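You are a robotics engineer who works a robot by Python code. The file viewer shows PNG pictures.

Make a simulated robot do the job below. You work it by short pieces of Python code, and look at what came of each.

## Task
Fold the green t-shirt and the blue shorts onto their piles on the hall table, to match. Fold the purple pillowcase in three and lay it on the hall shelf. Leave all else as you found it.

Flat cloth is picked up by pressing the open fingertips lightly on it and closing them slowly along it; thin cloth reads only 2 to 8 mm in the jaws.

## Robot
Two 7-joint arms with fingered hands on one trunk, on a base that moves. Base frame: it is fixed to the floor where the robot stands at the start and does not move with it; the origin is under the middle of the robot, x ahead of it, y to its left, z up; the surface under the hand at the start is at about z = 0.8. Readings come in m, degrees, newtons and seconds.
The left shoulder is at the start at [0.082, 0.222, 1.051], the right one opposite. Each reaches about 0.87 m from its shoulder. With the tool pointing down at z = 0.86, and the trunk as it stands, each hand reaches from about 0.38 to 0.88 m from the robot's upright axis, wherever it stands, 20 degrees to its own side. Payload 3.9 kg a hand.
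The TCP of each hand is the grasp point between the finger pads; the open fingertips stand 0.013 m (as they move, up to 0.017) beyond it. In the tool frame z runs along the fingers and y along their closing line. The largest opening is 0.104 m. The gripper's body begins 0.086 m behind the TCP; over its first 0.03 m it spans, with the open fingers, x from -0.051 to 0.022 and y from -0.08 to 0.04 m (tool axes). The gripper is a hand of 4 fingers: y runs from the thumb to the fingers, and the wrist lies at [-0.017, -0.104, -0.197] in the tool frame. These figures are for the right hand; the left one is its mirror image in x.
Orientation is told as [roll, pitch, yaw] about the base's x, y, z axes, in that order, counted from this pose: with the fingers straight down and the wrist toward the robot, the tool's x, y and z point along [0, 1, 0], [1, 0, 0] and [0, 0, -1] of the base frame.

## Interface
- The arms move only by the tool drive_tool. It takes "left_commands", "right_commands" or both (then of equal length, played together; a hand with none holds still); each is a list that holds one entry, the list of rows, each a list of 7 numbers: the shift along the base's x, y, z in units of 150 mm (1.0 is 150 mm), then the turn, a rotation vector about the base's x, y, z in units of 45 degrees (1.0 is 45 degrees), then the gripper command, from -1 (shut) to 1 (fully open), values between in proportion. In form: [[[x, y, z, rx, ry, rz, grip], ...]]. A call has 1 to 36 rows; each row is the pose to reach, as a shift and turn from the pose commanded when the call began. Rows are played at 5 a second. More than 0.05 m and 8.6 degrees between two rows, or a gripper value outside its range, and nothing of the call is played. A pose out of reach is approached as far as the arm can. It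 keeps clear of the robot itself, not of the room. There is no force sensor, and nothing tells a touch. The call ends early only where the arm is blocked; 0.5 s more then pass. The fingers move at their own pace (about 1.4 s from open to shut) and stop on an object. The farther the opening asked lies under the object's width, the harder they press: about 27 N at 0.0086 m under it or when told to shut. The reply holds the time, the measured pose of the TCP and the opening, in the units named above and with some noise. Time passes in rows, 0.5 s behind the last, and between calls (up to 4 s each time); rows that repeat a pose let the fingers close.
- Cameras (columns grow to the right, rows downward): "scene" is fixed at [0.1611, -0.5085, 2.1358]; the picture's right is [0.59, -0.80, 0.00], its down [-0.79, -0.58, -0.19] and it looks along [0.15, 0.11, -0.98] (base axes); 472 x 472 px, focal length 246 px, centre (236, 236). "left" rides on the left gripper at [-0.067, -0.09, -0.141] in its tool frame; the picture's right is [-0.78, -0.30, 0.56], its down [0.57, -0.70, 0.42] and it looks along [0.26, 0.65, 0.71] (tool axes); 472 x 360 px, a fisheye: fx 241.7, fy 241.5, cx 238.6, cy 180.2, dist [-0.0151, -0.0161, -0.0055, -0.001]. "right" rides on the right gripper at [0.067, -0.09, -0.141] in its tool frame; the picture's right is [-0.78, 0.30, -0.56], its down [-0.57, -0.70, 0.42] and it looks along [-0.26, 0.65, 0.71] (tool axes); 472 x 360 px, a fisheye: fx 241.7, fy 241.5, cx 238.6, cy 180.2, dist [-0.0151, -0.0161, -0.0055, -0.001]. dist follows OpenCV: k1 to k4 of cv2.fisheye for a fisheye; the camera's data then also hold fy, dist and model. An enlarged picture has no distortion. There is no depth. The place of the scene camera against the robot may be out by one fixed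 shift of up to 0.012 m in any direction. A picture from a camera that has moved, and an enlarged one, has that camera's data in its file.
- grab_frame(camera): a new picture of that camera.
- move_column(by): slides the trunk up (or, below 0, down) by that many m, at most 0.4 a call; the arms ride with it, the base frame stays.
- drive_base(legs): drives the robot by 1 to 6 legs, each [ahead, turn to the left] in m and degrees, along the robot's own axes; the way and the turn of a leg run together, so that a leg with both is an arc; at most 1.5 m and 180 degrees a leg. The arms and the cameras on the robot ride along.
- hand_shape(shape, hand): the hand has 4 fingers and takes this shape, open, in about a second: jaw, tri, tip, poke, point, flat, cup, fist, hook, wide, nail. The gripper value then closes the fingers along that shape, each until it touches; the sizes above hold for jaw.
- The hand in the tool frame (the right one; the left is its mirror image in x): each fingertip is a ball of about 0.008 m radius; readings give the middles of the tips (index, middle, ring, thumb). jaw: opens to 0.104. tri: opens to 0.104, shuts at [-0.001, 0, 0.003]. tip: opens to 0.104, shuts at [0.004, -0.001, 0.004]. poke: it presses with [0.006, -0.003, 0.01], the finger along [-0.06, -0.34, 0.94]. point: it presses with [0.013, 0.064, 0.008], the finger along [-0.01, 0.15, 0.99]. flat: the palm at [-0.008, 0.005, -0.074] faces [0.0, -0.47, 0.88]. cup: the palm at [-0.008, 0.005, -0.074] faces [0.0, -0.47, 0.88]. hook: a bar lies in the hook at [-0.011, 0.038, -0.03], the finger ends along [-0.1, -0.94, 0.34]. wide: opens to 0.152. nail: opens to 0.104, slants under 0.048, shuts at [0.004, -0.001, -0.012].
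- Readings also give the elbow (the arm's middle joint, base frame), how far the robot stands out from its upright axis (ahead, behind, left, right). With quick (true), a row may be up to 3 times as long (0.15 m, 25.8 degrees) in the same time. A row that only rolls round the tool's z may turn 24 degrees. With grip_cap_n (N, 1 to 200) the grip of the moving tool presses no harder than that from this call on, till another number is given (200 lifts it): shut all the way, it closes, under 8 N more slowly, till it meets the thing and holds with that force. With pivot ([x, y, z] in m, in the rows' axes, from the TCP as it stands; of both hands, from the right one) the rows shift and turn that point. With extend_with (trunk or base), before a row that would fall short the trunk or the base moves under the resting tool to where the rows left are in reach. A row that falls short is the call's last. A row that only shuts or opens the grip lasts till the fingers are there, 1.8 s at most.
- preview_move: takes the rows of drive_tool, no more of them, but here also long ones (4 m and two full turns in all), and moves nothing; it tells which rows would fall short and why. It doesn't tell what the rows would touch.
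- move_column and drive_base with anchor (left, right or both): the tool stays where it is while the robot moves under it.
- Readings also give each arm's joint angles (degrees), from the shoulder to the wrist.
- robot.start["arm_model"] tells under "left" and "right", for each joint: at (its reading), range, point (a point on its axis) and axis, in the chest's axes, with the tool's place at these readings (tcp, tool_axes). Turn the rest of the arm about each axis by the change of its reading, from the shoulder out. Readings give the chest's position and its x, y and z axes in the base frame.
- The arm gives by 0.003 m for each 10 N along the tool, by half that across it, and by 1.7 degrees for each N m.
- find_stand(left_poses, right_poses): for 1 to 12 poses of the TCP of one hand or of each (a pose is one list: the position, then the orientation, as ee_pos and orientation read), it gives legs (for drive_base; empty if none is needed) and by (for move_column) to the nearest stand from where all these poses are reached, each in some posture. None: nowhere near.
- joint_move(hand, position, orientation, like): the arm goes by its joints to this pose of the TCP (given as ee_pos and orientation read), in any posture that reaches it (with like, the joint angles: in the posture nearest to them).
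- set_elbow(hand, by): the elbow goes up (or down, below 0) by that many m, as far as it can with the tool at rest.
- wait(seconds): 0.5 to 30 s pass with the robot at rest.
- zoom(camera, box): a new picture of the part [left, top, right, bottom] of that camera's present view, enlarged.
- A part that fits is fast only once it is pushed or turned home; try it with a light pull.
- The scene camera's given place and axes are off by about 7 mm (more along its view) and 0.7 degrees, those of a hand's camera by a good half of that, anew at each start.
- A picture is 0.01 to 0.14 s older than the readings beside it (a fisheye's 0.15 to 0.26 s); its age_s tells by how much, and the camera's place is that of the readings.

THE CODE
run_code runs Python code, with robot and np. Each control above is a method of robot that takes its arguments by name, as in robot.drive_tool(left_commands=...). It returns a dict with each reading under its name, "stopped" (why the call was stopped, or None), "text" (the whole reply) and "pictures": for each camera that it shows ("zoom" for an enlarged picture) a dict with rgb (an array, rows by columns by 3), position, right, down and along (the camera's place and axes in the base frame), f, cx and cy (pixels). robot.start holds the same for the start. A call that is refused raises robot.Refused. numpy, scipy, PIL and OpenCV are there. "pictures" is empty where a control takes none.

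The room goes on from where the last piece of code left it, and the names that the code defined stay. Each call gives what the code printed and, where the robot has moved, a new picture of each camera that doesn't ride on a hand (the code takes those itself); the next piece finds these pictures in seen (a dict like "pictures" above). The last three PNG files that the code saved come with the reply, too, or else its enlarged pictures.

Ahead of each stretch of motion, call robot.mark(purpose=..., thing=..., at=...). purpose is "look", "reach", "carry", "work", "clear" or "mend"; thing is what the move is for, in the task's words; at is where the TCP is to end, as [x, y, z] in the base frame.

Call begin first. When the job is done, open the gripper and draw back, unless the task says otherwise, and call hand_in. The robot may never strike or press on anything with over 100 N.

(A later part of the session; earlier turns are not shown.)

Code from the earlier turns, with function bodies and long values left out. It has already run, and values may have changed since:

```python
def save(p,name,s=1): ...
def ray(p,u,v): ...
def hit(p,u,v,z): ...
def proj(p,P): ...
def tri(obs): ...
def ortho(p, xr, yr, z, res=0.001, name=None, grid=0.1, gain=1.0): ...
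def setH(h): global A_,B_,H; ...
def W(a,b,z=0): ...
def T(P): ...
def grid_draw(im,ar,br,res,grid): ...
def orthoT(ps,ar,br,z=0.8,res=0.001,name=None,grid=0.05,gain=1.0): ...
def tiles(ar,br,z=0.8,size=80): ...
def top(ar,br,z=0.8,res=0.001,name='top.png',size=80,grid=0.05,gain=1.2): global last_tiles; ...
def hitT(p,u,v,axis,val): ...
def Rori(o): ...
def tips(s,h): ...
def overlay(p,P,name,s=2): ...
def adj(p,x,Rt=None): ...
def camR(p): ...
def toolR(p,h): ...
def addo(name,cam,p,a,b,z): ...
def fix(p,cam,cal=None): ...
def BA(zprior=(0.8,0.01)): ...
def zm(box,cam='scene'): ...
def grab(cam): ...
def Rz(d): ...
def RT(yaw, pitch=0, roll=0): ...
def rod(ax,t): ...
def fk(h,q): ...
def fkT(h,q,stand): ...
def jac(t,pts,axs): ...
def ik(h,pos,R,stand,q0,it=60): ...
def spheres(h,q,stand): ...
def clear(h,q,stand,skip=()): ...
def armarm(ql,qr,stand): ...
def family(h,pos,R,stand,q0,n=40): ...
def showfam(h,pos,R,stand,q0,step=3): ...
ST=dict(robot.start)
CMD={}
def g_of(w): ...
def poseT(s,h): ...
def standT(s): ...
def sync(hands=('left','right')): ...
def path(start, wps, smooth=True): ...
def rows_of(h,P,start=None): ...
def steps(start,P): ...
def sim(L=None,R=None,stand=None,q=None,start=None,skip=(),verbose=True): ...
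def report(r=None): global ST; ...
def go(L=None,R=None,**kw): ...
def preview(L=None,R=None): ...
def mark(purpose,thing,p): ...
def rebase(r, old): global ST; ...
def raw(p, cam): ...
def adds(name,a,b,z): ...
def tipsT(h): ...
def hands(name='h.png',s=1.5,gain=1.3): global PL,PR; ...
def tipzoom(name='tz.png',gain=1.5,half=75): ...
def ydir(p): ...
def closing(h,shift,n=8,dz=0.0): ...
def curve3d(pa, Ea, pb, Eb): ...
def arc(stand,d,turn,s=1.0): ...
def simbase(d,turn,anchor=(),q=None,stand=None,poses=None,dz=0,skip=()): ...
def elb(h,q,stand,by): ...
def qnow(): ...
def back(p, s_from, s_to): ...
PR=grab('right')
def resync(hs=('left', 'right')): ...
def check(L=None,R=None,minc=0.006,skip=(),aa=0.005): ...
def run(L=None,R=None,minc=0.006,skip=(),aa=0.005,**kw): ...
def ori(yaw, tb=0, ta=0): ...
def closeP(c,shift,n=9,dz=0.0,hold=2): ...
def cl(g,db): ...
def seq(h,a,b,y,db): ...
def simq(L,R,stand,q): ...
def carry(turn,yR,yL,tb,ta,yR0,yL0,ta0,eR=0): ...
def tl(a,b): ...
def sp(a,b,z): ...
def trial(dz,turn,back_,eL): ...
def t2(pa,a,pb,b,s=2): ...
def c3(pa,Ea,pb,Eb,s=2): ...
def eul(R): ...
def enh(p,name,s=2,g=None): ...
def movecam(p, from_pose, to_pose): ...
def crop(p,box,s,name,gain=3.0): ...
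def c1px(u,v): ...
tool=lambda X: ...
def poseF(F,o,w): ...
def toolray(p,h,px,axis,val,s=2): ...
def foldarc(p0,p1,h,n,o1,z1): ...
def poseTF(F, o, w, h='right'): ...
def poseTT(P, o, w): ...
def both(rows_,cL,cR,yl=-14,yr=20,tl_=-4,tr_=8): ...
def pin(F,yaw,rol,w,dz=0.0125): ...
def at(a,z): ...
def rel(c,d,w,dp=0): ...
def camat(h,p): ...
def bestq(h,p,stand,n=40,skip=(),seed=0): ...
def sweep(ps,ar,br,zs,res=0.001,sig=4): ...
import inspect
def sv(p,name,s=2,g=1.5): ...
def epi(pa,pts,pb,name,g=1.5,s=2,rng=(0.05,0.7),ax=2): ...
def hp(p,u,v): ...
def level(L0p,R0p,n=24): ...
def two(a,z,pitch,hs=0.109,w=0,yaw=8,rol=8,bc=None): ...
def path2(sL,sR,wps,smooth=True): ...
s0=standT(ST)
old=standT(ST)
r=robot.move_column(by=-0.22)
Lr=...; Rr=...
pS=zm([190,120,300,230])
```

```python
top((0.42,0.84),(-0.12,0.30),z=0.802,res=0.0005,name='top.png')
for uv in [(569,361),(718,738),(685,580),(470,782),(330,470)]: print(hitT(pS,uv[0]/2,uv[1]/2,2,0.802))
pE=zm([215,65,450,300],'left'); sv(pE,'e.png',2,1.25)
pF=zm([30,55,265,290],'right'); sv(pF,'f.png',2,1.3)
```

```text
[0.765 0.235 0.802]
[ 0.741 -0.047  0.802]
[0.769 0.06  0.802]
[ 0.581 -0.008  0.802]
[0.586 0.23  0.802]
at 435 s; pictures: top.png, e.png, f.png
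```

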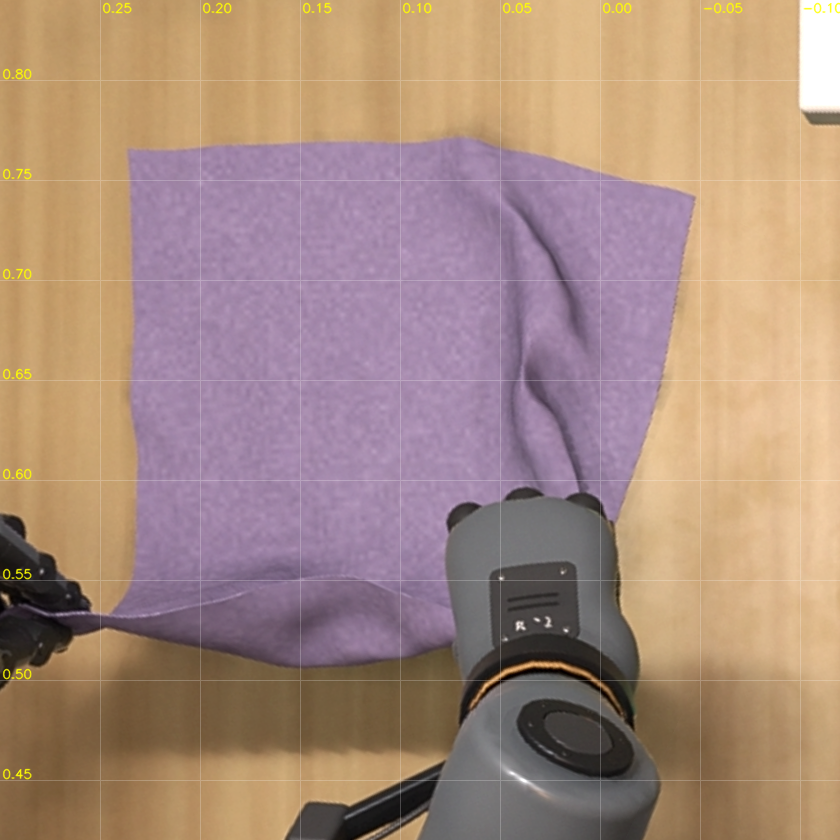

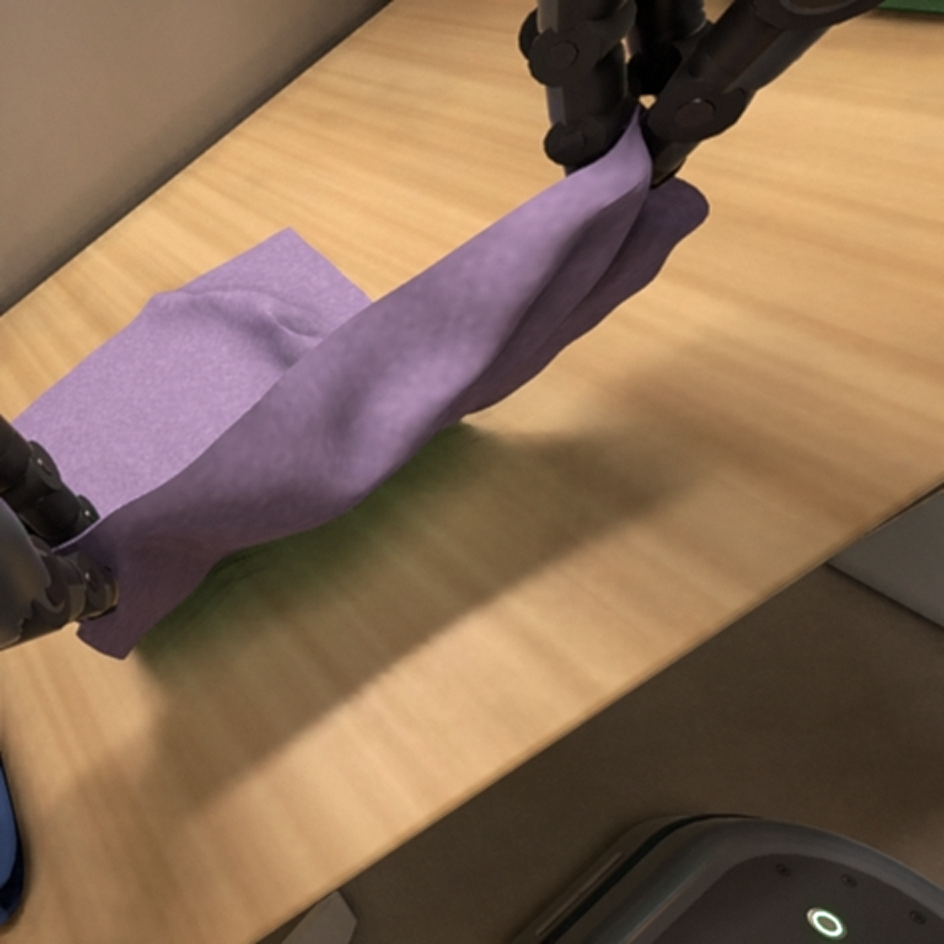

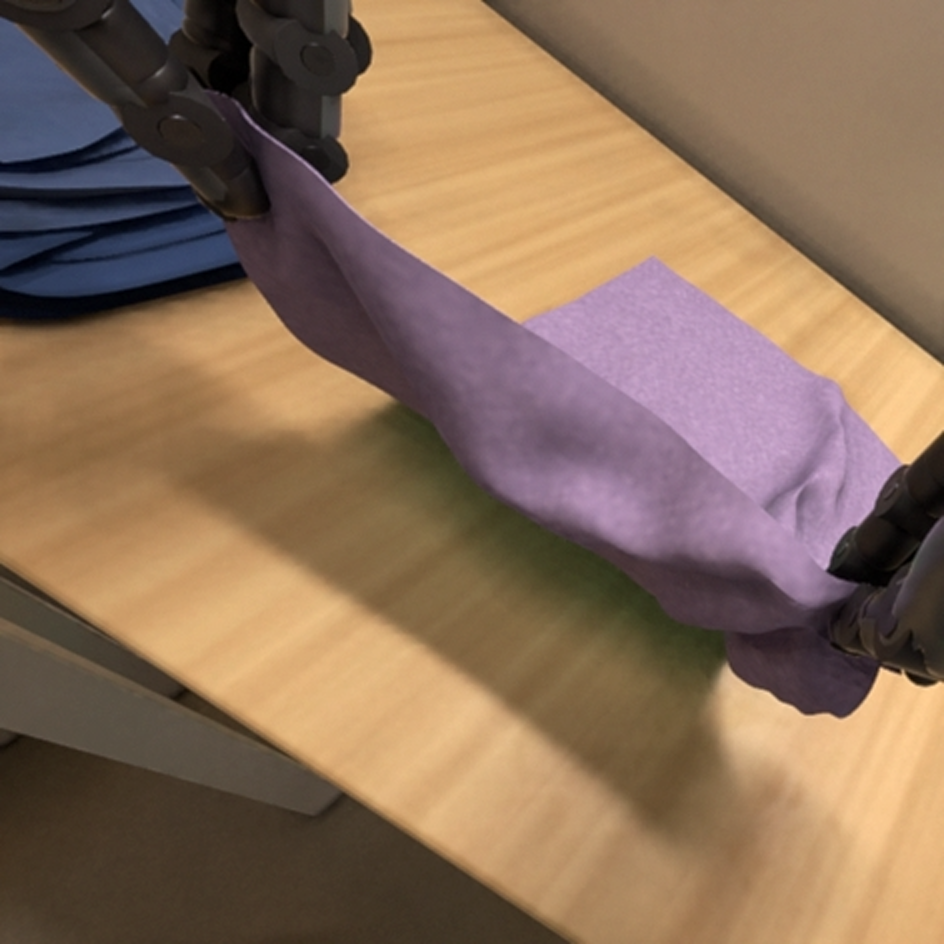

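```python
pS2=zm([205,160,255,210]); sv(pS2,'s.png',2,1.5)
pE2=zm([370,70,450,150],'left'); sv(pE2,'e.png',2,1.9)
pF2=zm([190,190,270,270],'right'); sv(pF2,'f.png',2,1.9)
```

```text
at 435 s; pictures: s.png, e.png, f.png
```

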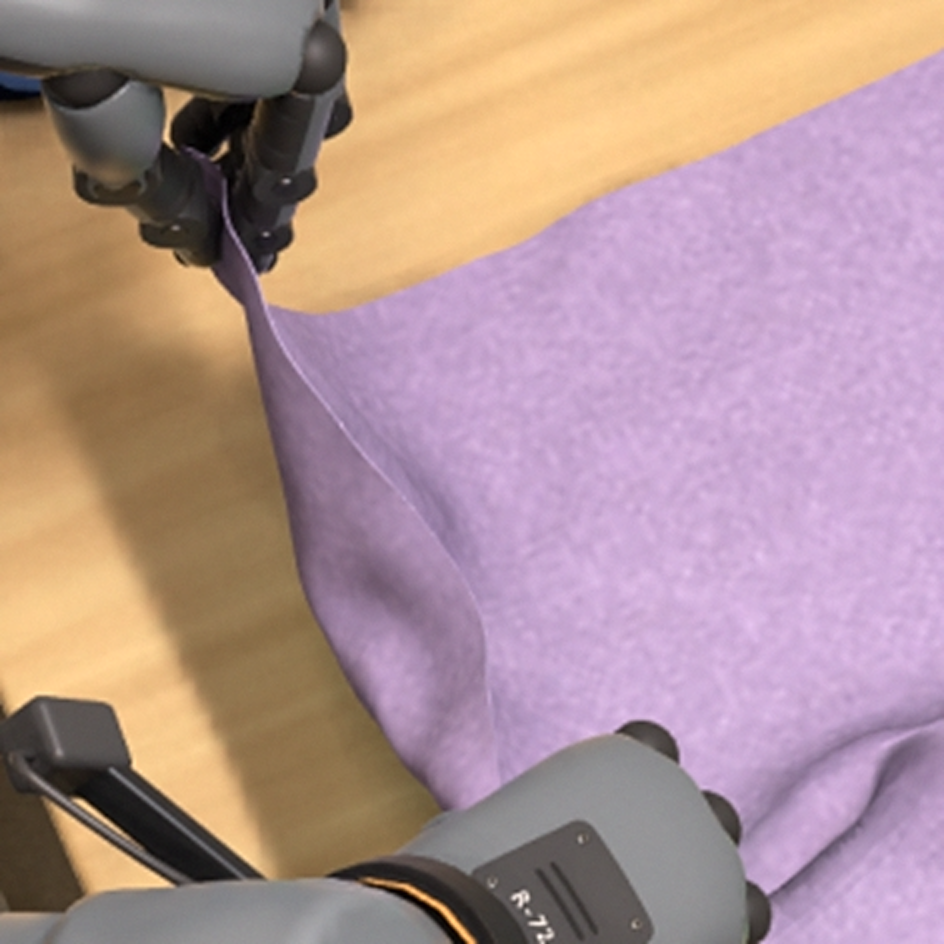

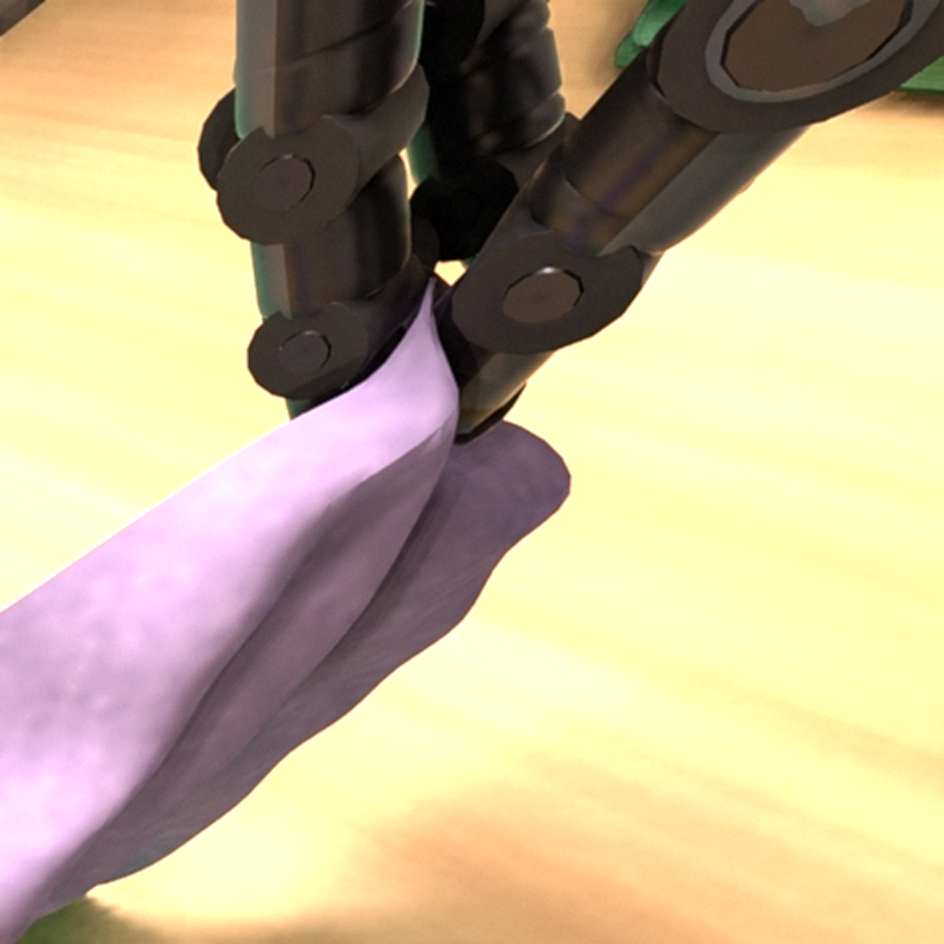

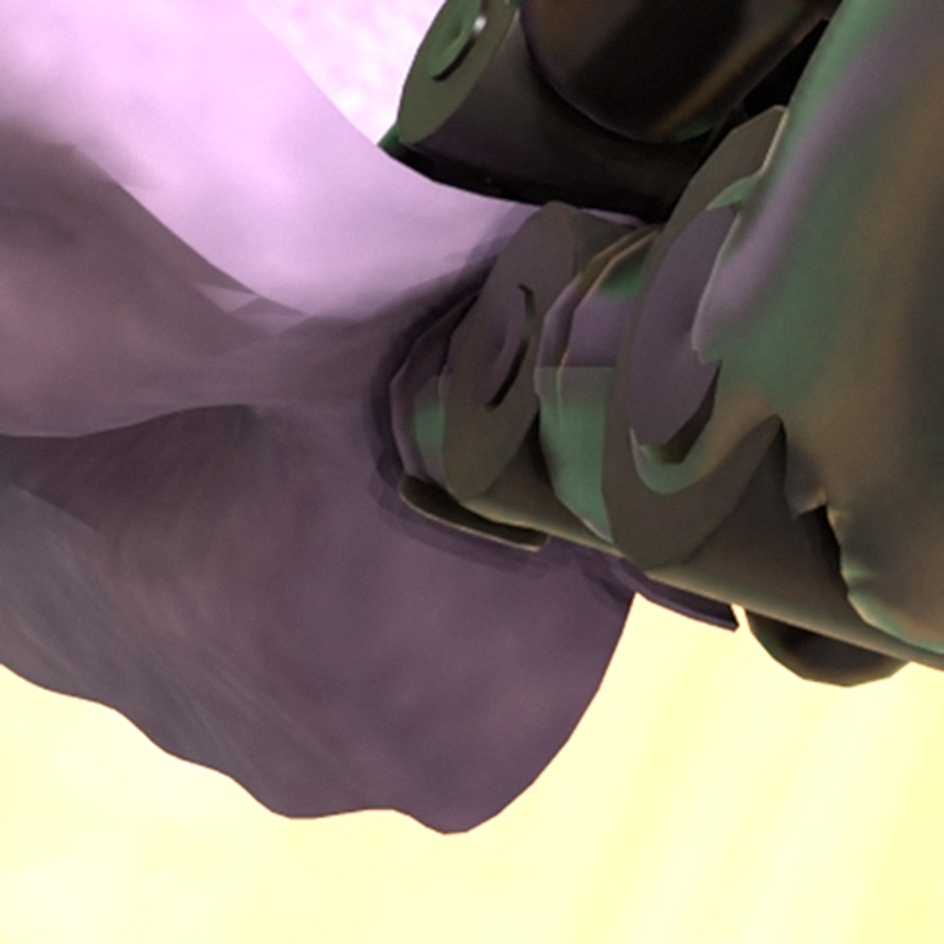

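```python
E=c3(pS2,[(188,150),(218,170),(226,215),(256,275),(270,320),(295,368),(343,425),(410,505),(460,572),(483,630),(490,700),(500,780)],pF,[(207,92),(235,102),(265,135),(330,185),(370,228),(450,278),(520,325),(590,372),(655,415),(720,470),(790,535),(835,578),(860,585)])
print(tipsT('left'),tipsT('right'))
print(t2(pE2,(433,278),pF2,(600,210)))
```

```text
[[0.516 0.214 0.974]
 [0.518 0.206 0.977]
 [0.514 0.19  0.983]
 [0.515 0.174 0.978]
 [0.513 0.16  0.979]
 [0.514 0.146 0.975]
 [0.52  0.129 0.97 ]
 [0.528 0.104 0.961]
 [0.533 0.084 0.956]
 [0.532 0.066 0.957]
 [0.525 0.044 0.965]
 [0.518 0.021 0.971]] [0.    0.008 0.026 0.043 0.057 0.071 0.09  0.117 0.139 0.158 0.182 0.206]
[[0.5191 0.1903 0.9558]
 [0.518  0.2085 0.9553]
 [0.5201 0.2269 0.9544]
 [0.5102 0.1976 0.958 ]] [[ 0.518  -0.0086  0.956 ]
 [ 0.5225 -0.0265  0.9542]
 [ 0.5187 -0.0453  0.9547]
 [ 0.5136 -0.0194  0.9584]]
(array([ 0.517, -0.013,  0.974]), 0.0015)
at 435 s; pictures: none, as the robot has not moved
```

```python
pF3=zm([140,170,270,300],'right'); sv(pF3,'f.png',2,1.9)
pE3=zm([320,90,450,220],'left'); sv(pE3,'e.png',2,1.9)
epi(pF3,[(800,530),(745,570),(670,685),(545,672),(440,595),(370,545)],pE3,'g.png',g=1.9,rng=(0.12,0.4))
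```

```text
at 435 s; pictures: f.png, e.png, g.png
```

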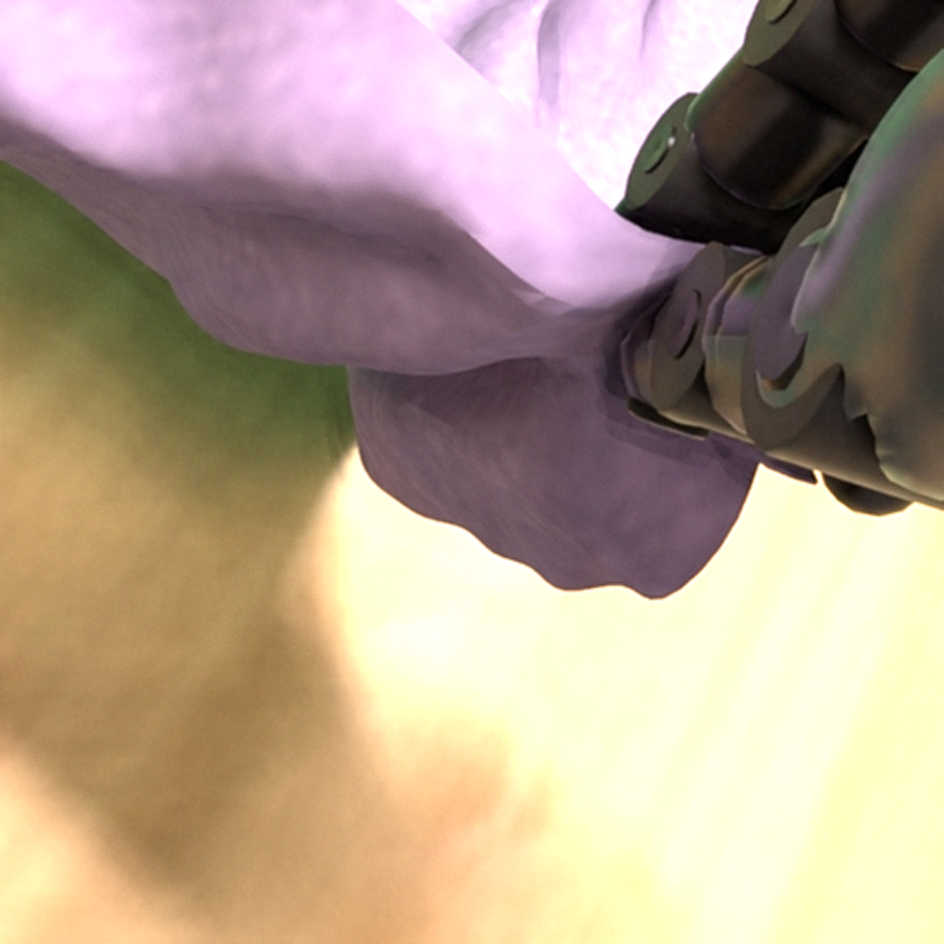

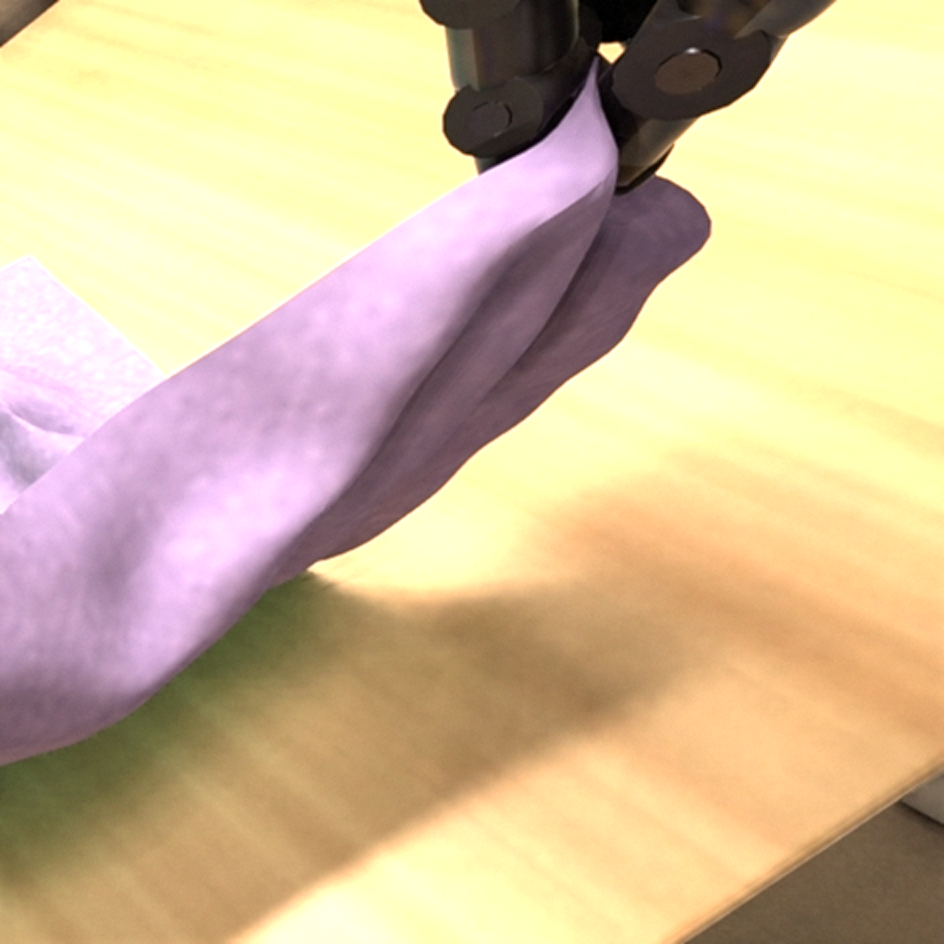

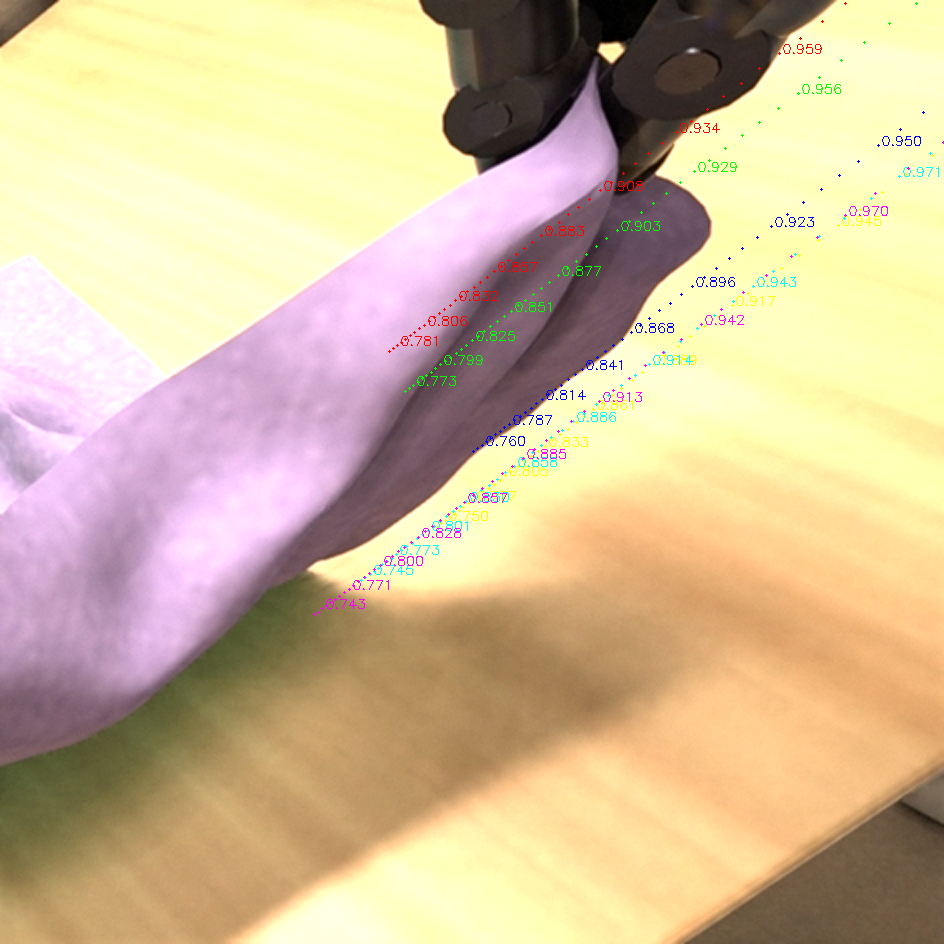

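```python
Lt=np.array([0.455,0.2025,0.922,-10,12,-8,0]); Rt=np.array([0.452,-0.0245,0.922,16,12,6,0])
Lr=path(CMD['left'],[(8,Lt)]); Rr=path(CMD['right'],[(8,Rt)])
mark('work','purple pillowcase',Rt)
run(Lr,Rr,skip=('heaps','table'))
hands('h.png',1.5,1.2)
top((0.42,0.84),(-0.12,0.30),z=0.802,res=0.0005,name='top.png');
```

```text
left n 8 step (0.013, 1.9) err 0.0002 clear (0.053, 'upper-lwall', 6) marg (9, 'j4', 6) q [ 25  66 -52 135  41 -67  58] elb [0.16 0.51 1.14]
  right n 8 step (0.013, 2.4) err 0.0002 clear (0.058, 'upper-handle', 0) marg (7, 'j4', 5) q [  8  42 -41 137  21 -89  53] elb [ 0.21 -0.35  1.03]
  arm-arm (0.104, 'cam-cam', 0)
t 437.4 stand [0.037 0.027 7.028 1.26 ]
  left [0.455  0.2037 0.9268] [-10.4  11.5  -8. ] dev [0.  1.2 4.8] w 0.0 q [ 26  67 -52 135  41 -66  58] elb [0.16 0.52 1.15] (0.051, 'upper-lwall')
  right [ 0.4515 -0.0221  0.9263] [16.  11.6  6.7] dev [-0.5  2.4  4.3] w 0.0002 q [  8  42 -41 138  21 -88  54] elb [ 0.21 -0.35  1.03] (0.058, 'upper-handle')
at 438 s; pictures: scene, h.png, top.png
```

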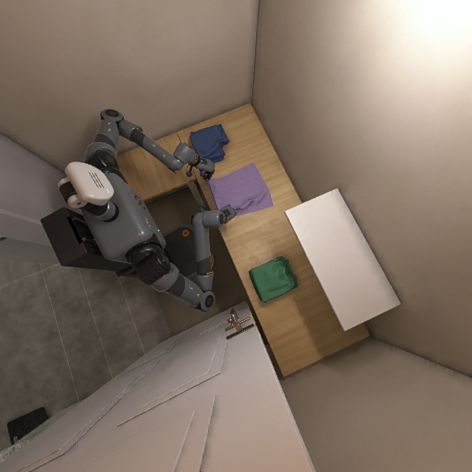

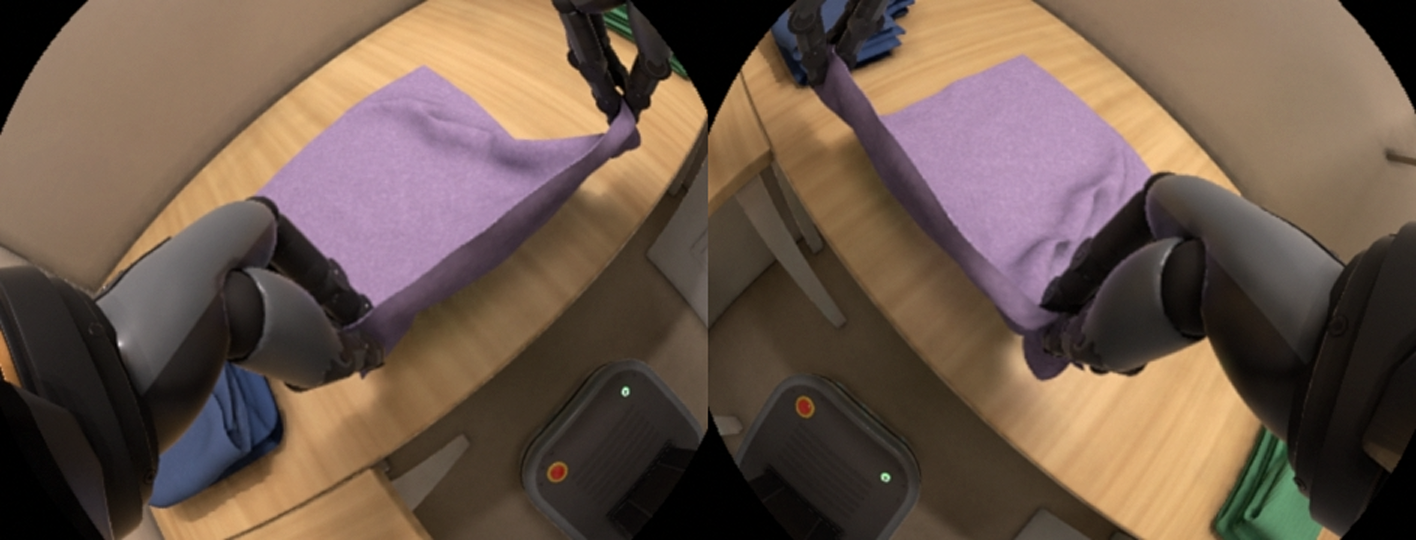

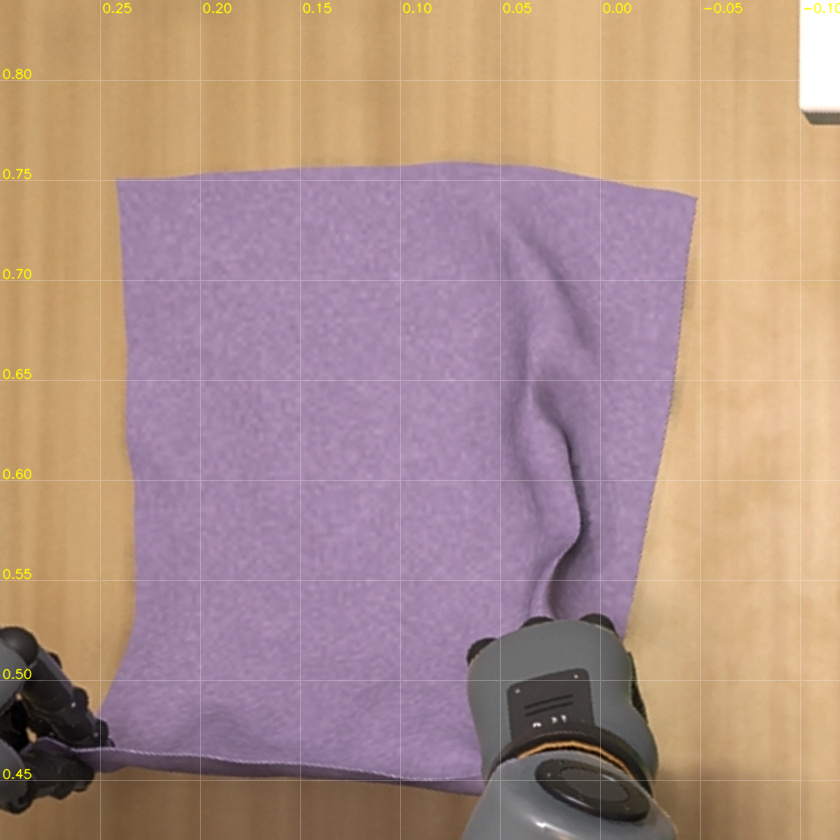

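```python
pS=zm([195,150,265,220]); sv(pS,'s.png',2,1.4)
pF=zm([60,15,220,175],'right'); sv(pF,'f.png',2,1.6)
```

```text
at 438 s; pictures: s.png, f.png
```

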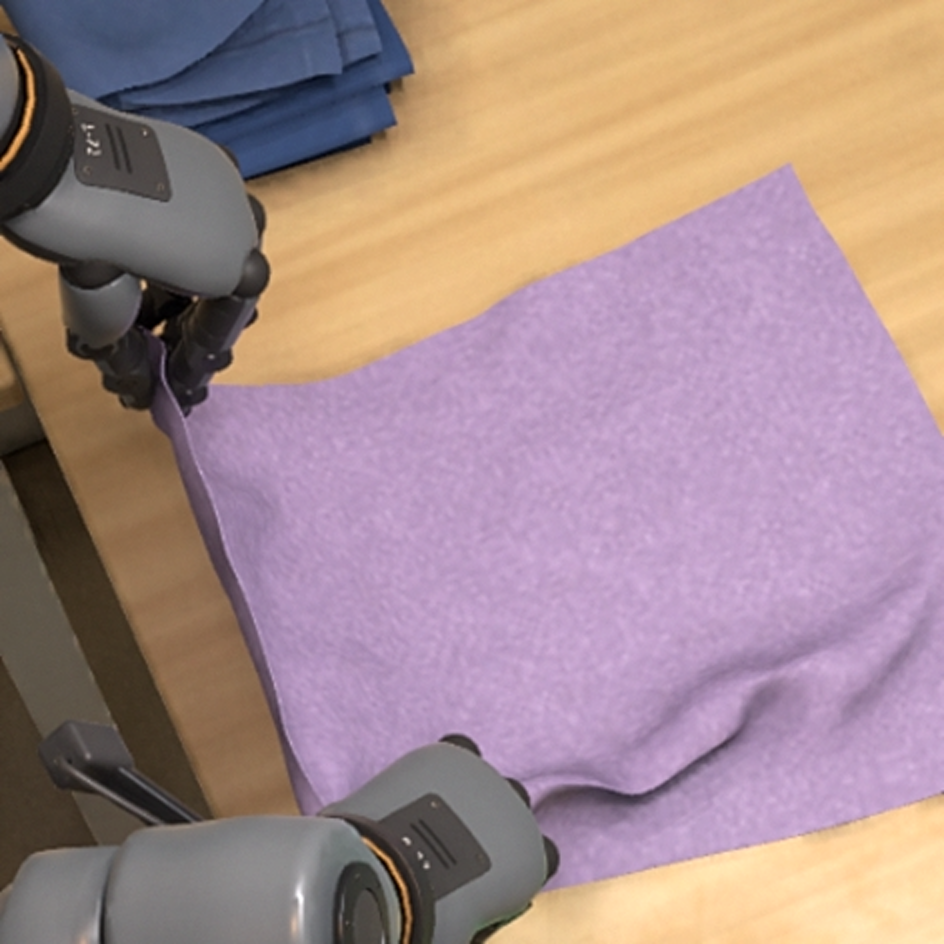

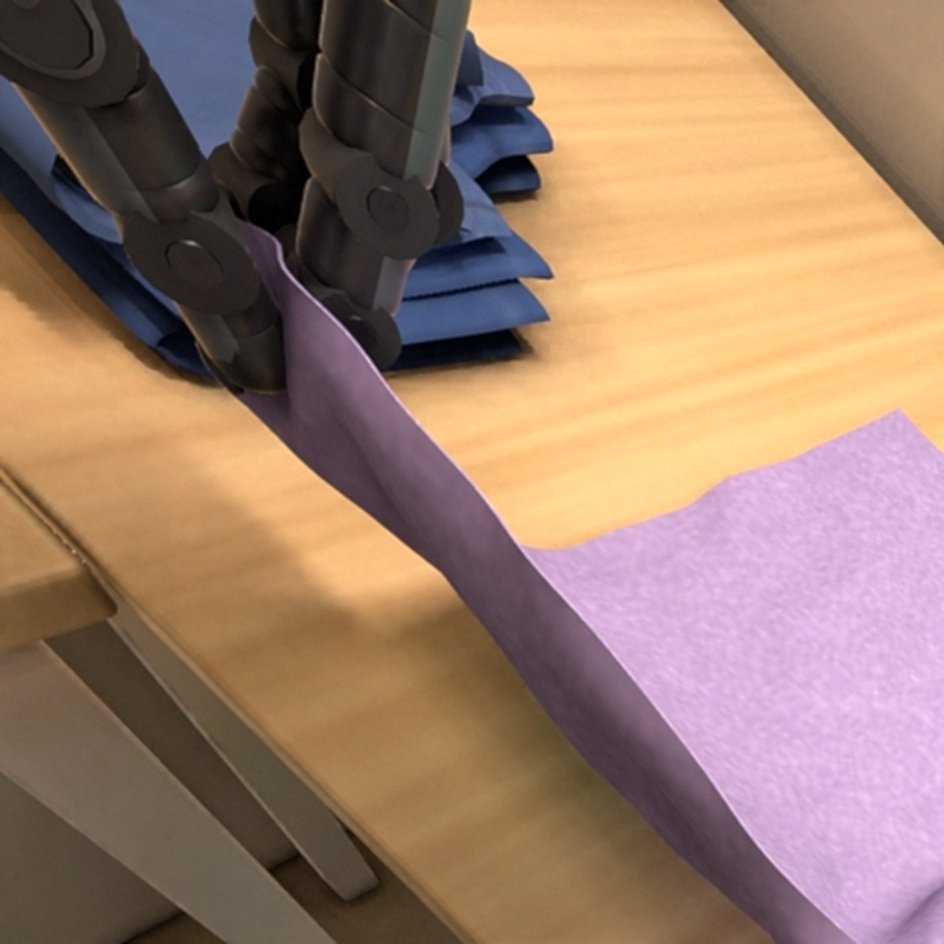

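```python
print(t2(pS,(791,164),pF,(898,409)), hitT(pF,449,204.5,2,0.802), hitT(pS,395.5,82,2,0.802))
pts=[hitT(pS,u/2,v/2,2,0.802) for u,v in [(791,164),(620,248),(480,315),(380,360)]]
pts+=[hitT(pS,u/2,v/2,1,b) for (u,v),b in [((320,380),0.230),((270,387),0.229),((215,386),0.228)]]
pts+=[hitT(pF,u/2,v/2,1,b) for (u,v),b in [((310,468),0.225),((240,395),0.225),((240,222),0.222)]]
pts=np.array(pts); print(pts, np.cumsum(np.linalg.norm(np.diff(pts,axis=0),axis=1)))
print(t2(pS,(140,330),pF,(240,222)))
print([hitT(pF,u/2,v/2,1,0.229) for u,v in [(525,547),(560,549),(620,530)]])
```

```text
(array([0.753, 0.242, 0.797]), 0.0005) [0.746 0.238 0.802] [0.751 0.241 0.802]
[[0.751 0.241 0.802]
 [0.668 0.236 0.802]
 [0.6   0.233 0.802]
 [0.553 0.231 0.802]
 [0.525 0.23  0.81 ]
 [0.503 0.229 0.826]
 [0.481 0.228 0.85 ]
 [0.459 0.225 0.873]
 [0.451 0.225 0.897]
 [0.464 0.222 0.935]] [0.08315047 0.15121661 0.19825914 0.22739675 0.25461806 0.28719106
 0.31915979 0.34445801 0.38473208]
(array([0.46 , 0.219, 0.938]), 0.0031)
[array([0.519, 0.229, 0.814]), array([0.533, 0.229, 0.807]), array([0.561, 0.229, 0.805])]
at 438 s; pictures: none, as the robot has not moved
```

```python
def two2(a,z,pitch,bl,br,w=0,yl=-8,yr=10,rol=8):
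    return np.array([a,bl,z,yl,pitch,-rol,w]),np.array([a-0.003,br,z,yr,pitch,rol,w])
Lr,Rr=path2(CMD['left'],CMD['right'],[(4,two2(0.478,0.898,14,0.204,-0.023,yr=14)),(5,two2(0.54,0.876,20,0.207,-0.020,yr=12)),(6,two2(0.596,0.831,26,0.208,-0.019))])
mark('work','purple pillowcase',Rr[-1])
run(Lr,Rr,skip=('heaps','table'))
hands('h.png',1.5,1.2)
top((0.42,0.84),(-0.12,0.30),z=0.802,res=0.0005,name='top.png');
print(tipsT('left'),tipsT('right'))
```

```text
left n 15 step (0.016, 1.4) err 0.0003 clear (0.053, 'upper-lwall', 0) marg (10, 'j4', 0) q [ 46  39 -60  85  59 -68  39] elb [0.29 0.42 1.11]
  right n 15 step (0.016, 1.4) err 0.0003 clear (0.057, 'upper-handle', 0) marg (7, 'j4', 0) q [ 29  30 -40  92  38 -82  45] elb [ 0.31 -0.28  1.04]
  arm-arm (0.096, 'cam-cam', 13)
t 441.0 stand [0.037 0.027 7.023 1.26 ]
  left [0.5968 0.2093 0.8357] [-8.7 25.7 -7.9] dev [0.8 1.3 4.7] w 0.0 q [ 46  39 -59  85  59 -69  38] elb [0.29 0.42 1.11] (0.151, 'upper-lwall')
  right [ 0.5938 -0.0166  0.8358] [10.1 25.3  8.4] dev [0.8 2.4 4.8] w 0.0002 q [ 28  29 -39  93  38 -82  45] elb [ 0.31 -0.28  1.04] (0.104, 'upper-handle')
[[0.5984 0.2014 0.8297]
 [0.5982 0.2192 0.8298]
 [0.5994 0.238  0.8303]
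 [0.5913 0.2085 0.8358]] [[ 0.5944 -0.0086  0.8301]
 [ 0.5986 -0.0265  0.8277]
 [ 0.5963 -0.0453  0.8308]
 [ 0.5929 -0.0192  0.8343]]
at 441 s; pictures: scene, h.png, top.png
```

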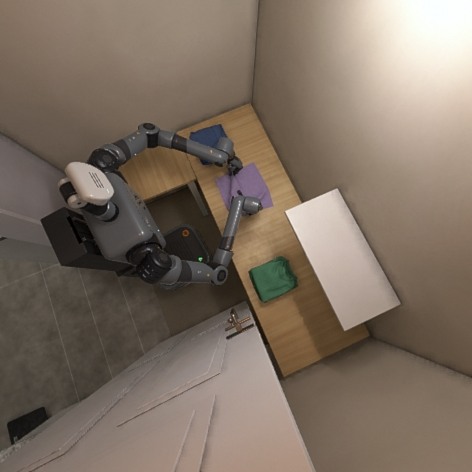

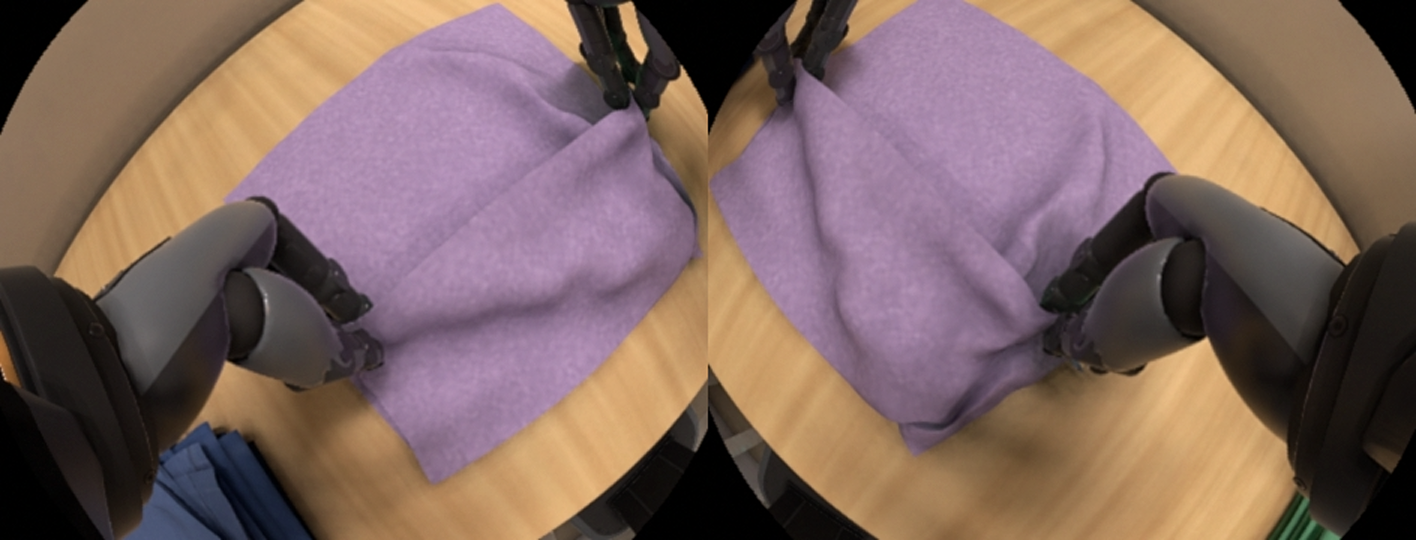

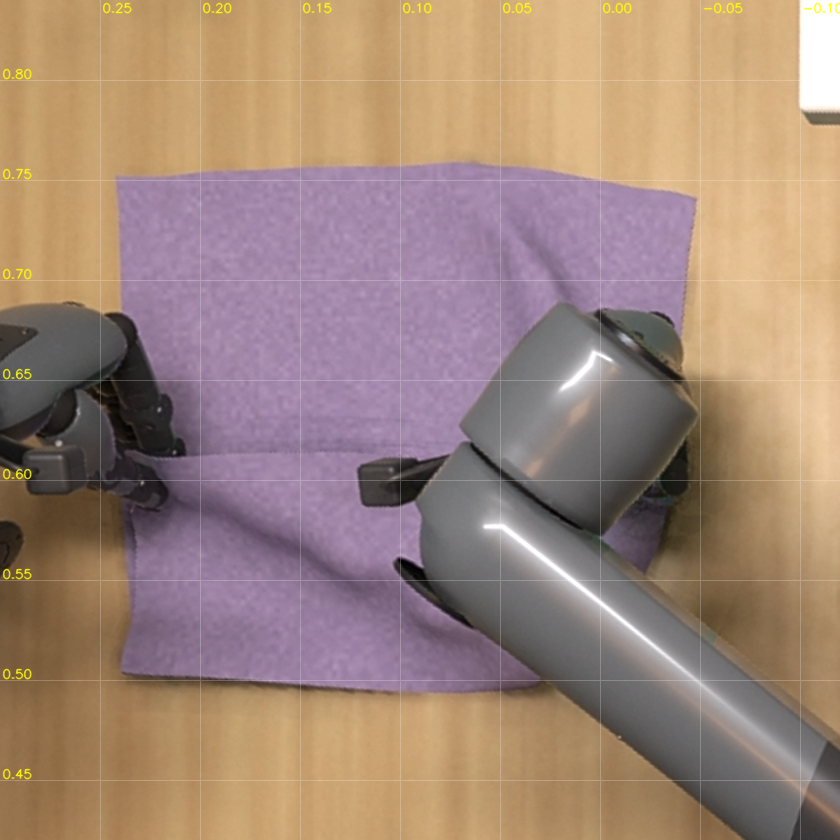

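```python
pF=zm([100,170,270,340],'right'); sv(pF,'f.png',2,1.7)
pE=zm([350,40,472,200],'left'); sv(pE,'e.png',2,1.7)
for uv in [(138,303),(165,285),(200,268),(232,246)]: print(hitT(PR,*uv,2,0.805))
```

```text
[ 0.487 -0.004  0.805]
[ 0.517 -0.012  0.805]
[ 0.548 -0.026  0.805]
[ 0.58  -0.037  0.805]
at 441 s; pictures: f.png, e.png
```

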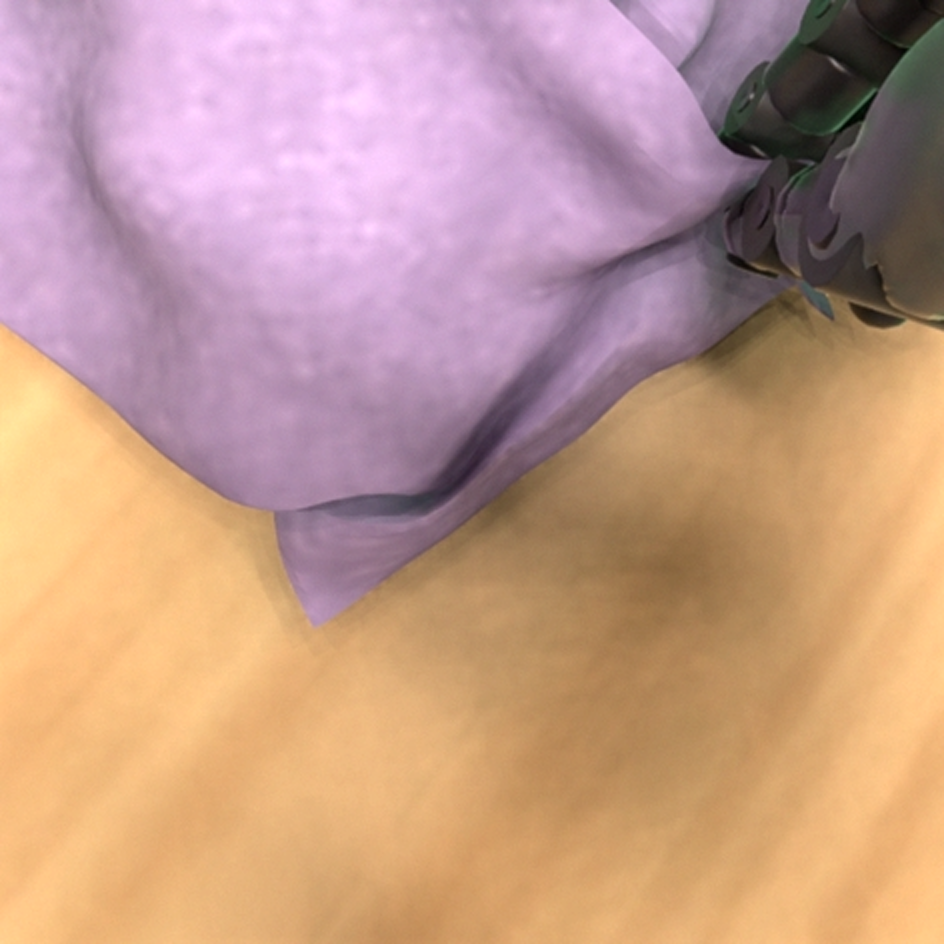

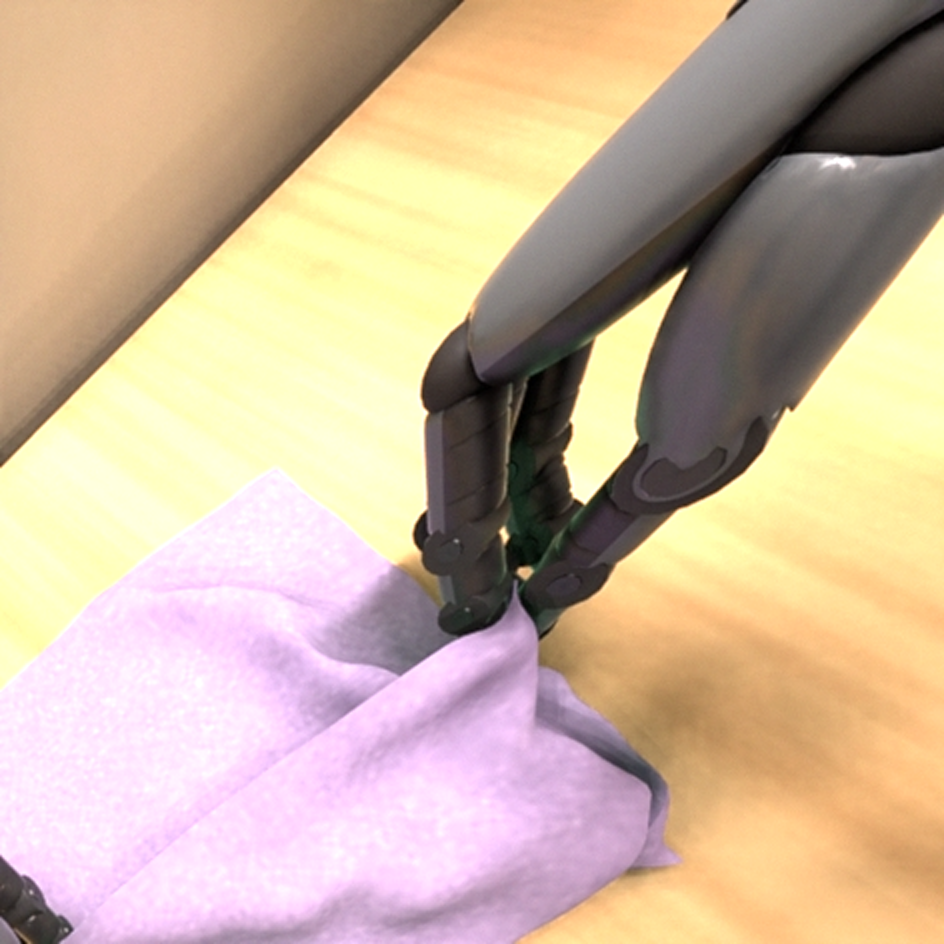

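```python
cL,cR=CMD['left'].copy(),CMD['right'].copy()
def relw(c): return [(3,rel(c,[0.012,0,0.003],0.024)),(2,rel(c,[0.024,0,0.012],0.036)),(3,rel(c,[0.026,0,0.045],0.036,-4))]
Lh=np.array([0.53,0.20,0.86,-8,6,0,0.0]); Rh=np.array([0.505,-0.005,0.86,10,6,0,0.0])
Lr=path(cL,relw(cL)+[(4,[0.575,0.204,0.885,-8,14,-4,0.015]),(4,Lh)]); Rr=path(cR,relw(cR)+[(4,[0.565,-0.012,0.885,10,14,4,0.015]),(4,Rh)])
mark('clear','purple pillowcase',Rr[7])
run(Lr[:8],Rr[:8],skip=('heaps','table'))
hands('h.png',1.5,1.2)
```

```text
left n 8 step (0.014, 1.7) err 0.0003 clear (0.148, 'upper-lwall', 7) marg (45, 'j6', 4) q [ 49  40 -57  87  59 -70  39] elb [0.29 0.42 1.13]
  right n 8 step (0.014, 1.7) err 0.0002 clear (0.092, 'wrist-shelf', 7) marg (31, 'j6', 6) q [ 31  30 -37  95  38 -84  45] elb [ 0.32 -0.28  1.05]
  arm-arm (0.096, 'cam-cam', 0)
t 443.3 stand [0.037 0.027 7.028 1.261]
  left [0.6233 0.2085 0.8822] [-8.8 21.6 -8. ] dev [1.3 0.5 6.2] w 0.0357 q [ 49  41 -58  87  60 -69  38] elb [0.29 0.42 1.13] (0.147, 'upper-lwall')
  right [ 0.6183 -0.0195  0.8816] [ 9.9 21.6  8.2] dev [-0.7 -0.5  5.6] w 0.0342 q [ 31  31 -38  95  39 -83  45] elb [ 0.32 -0.28  1.06] (0.093, 'wrist-shelf')
at 443 s; pictures: scene, h.png
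```

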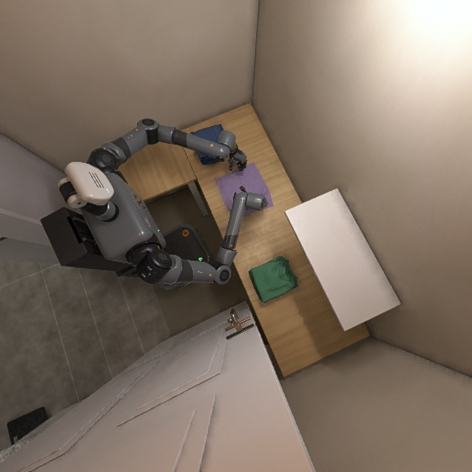

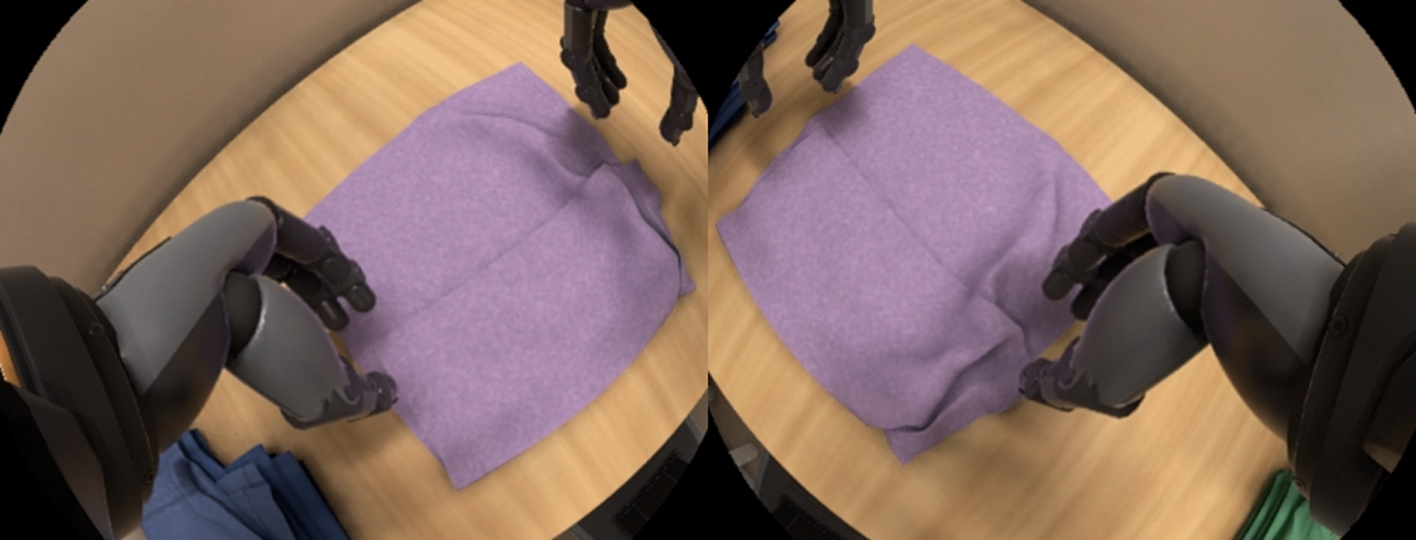

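```python
pF=zm([90,160,250,320],'right'); sv(pF,'f.png',2,1.6)
pE=zm([360,85,472,215],'left'); sv(pE,'e.png',2,1.6)
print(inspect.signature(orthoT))
orthoT([pF,PR],(0.44,0.80),(-0.10,0.26),0.804,0.0004,'top.png',0.02,1.5);
```

```text
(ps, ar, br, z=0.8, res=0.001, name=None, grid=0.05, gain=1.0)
at 443 s; pictures: f.png, e.png, top.png
```

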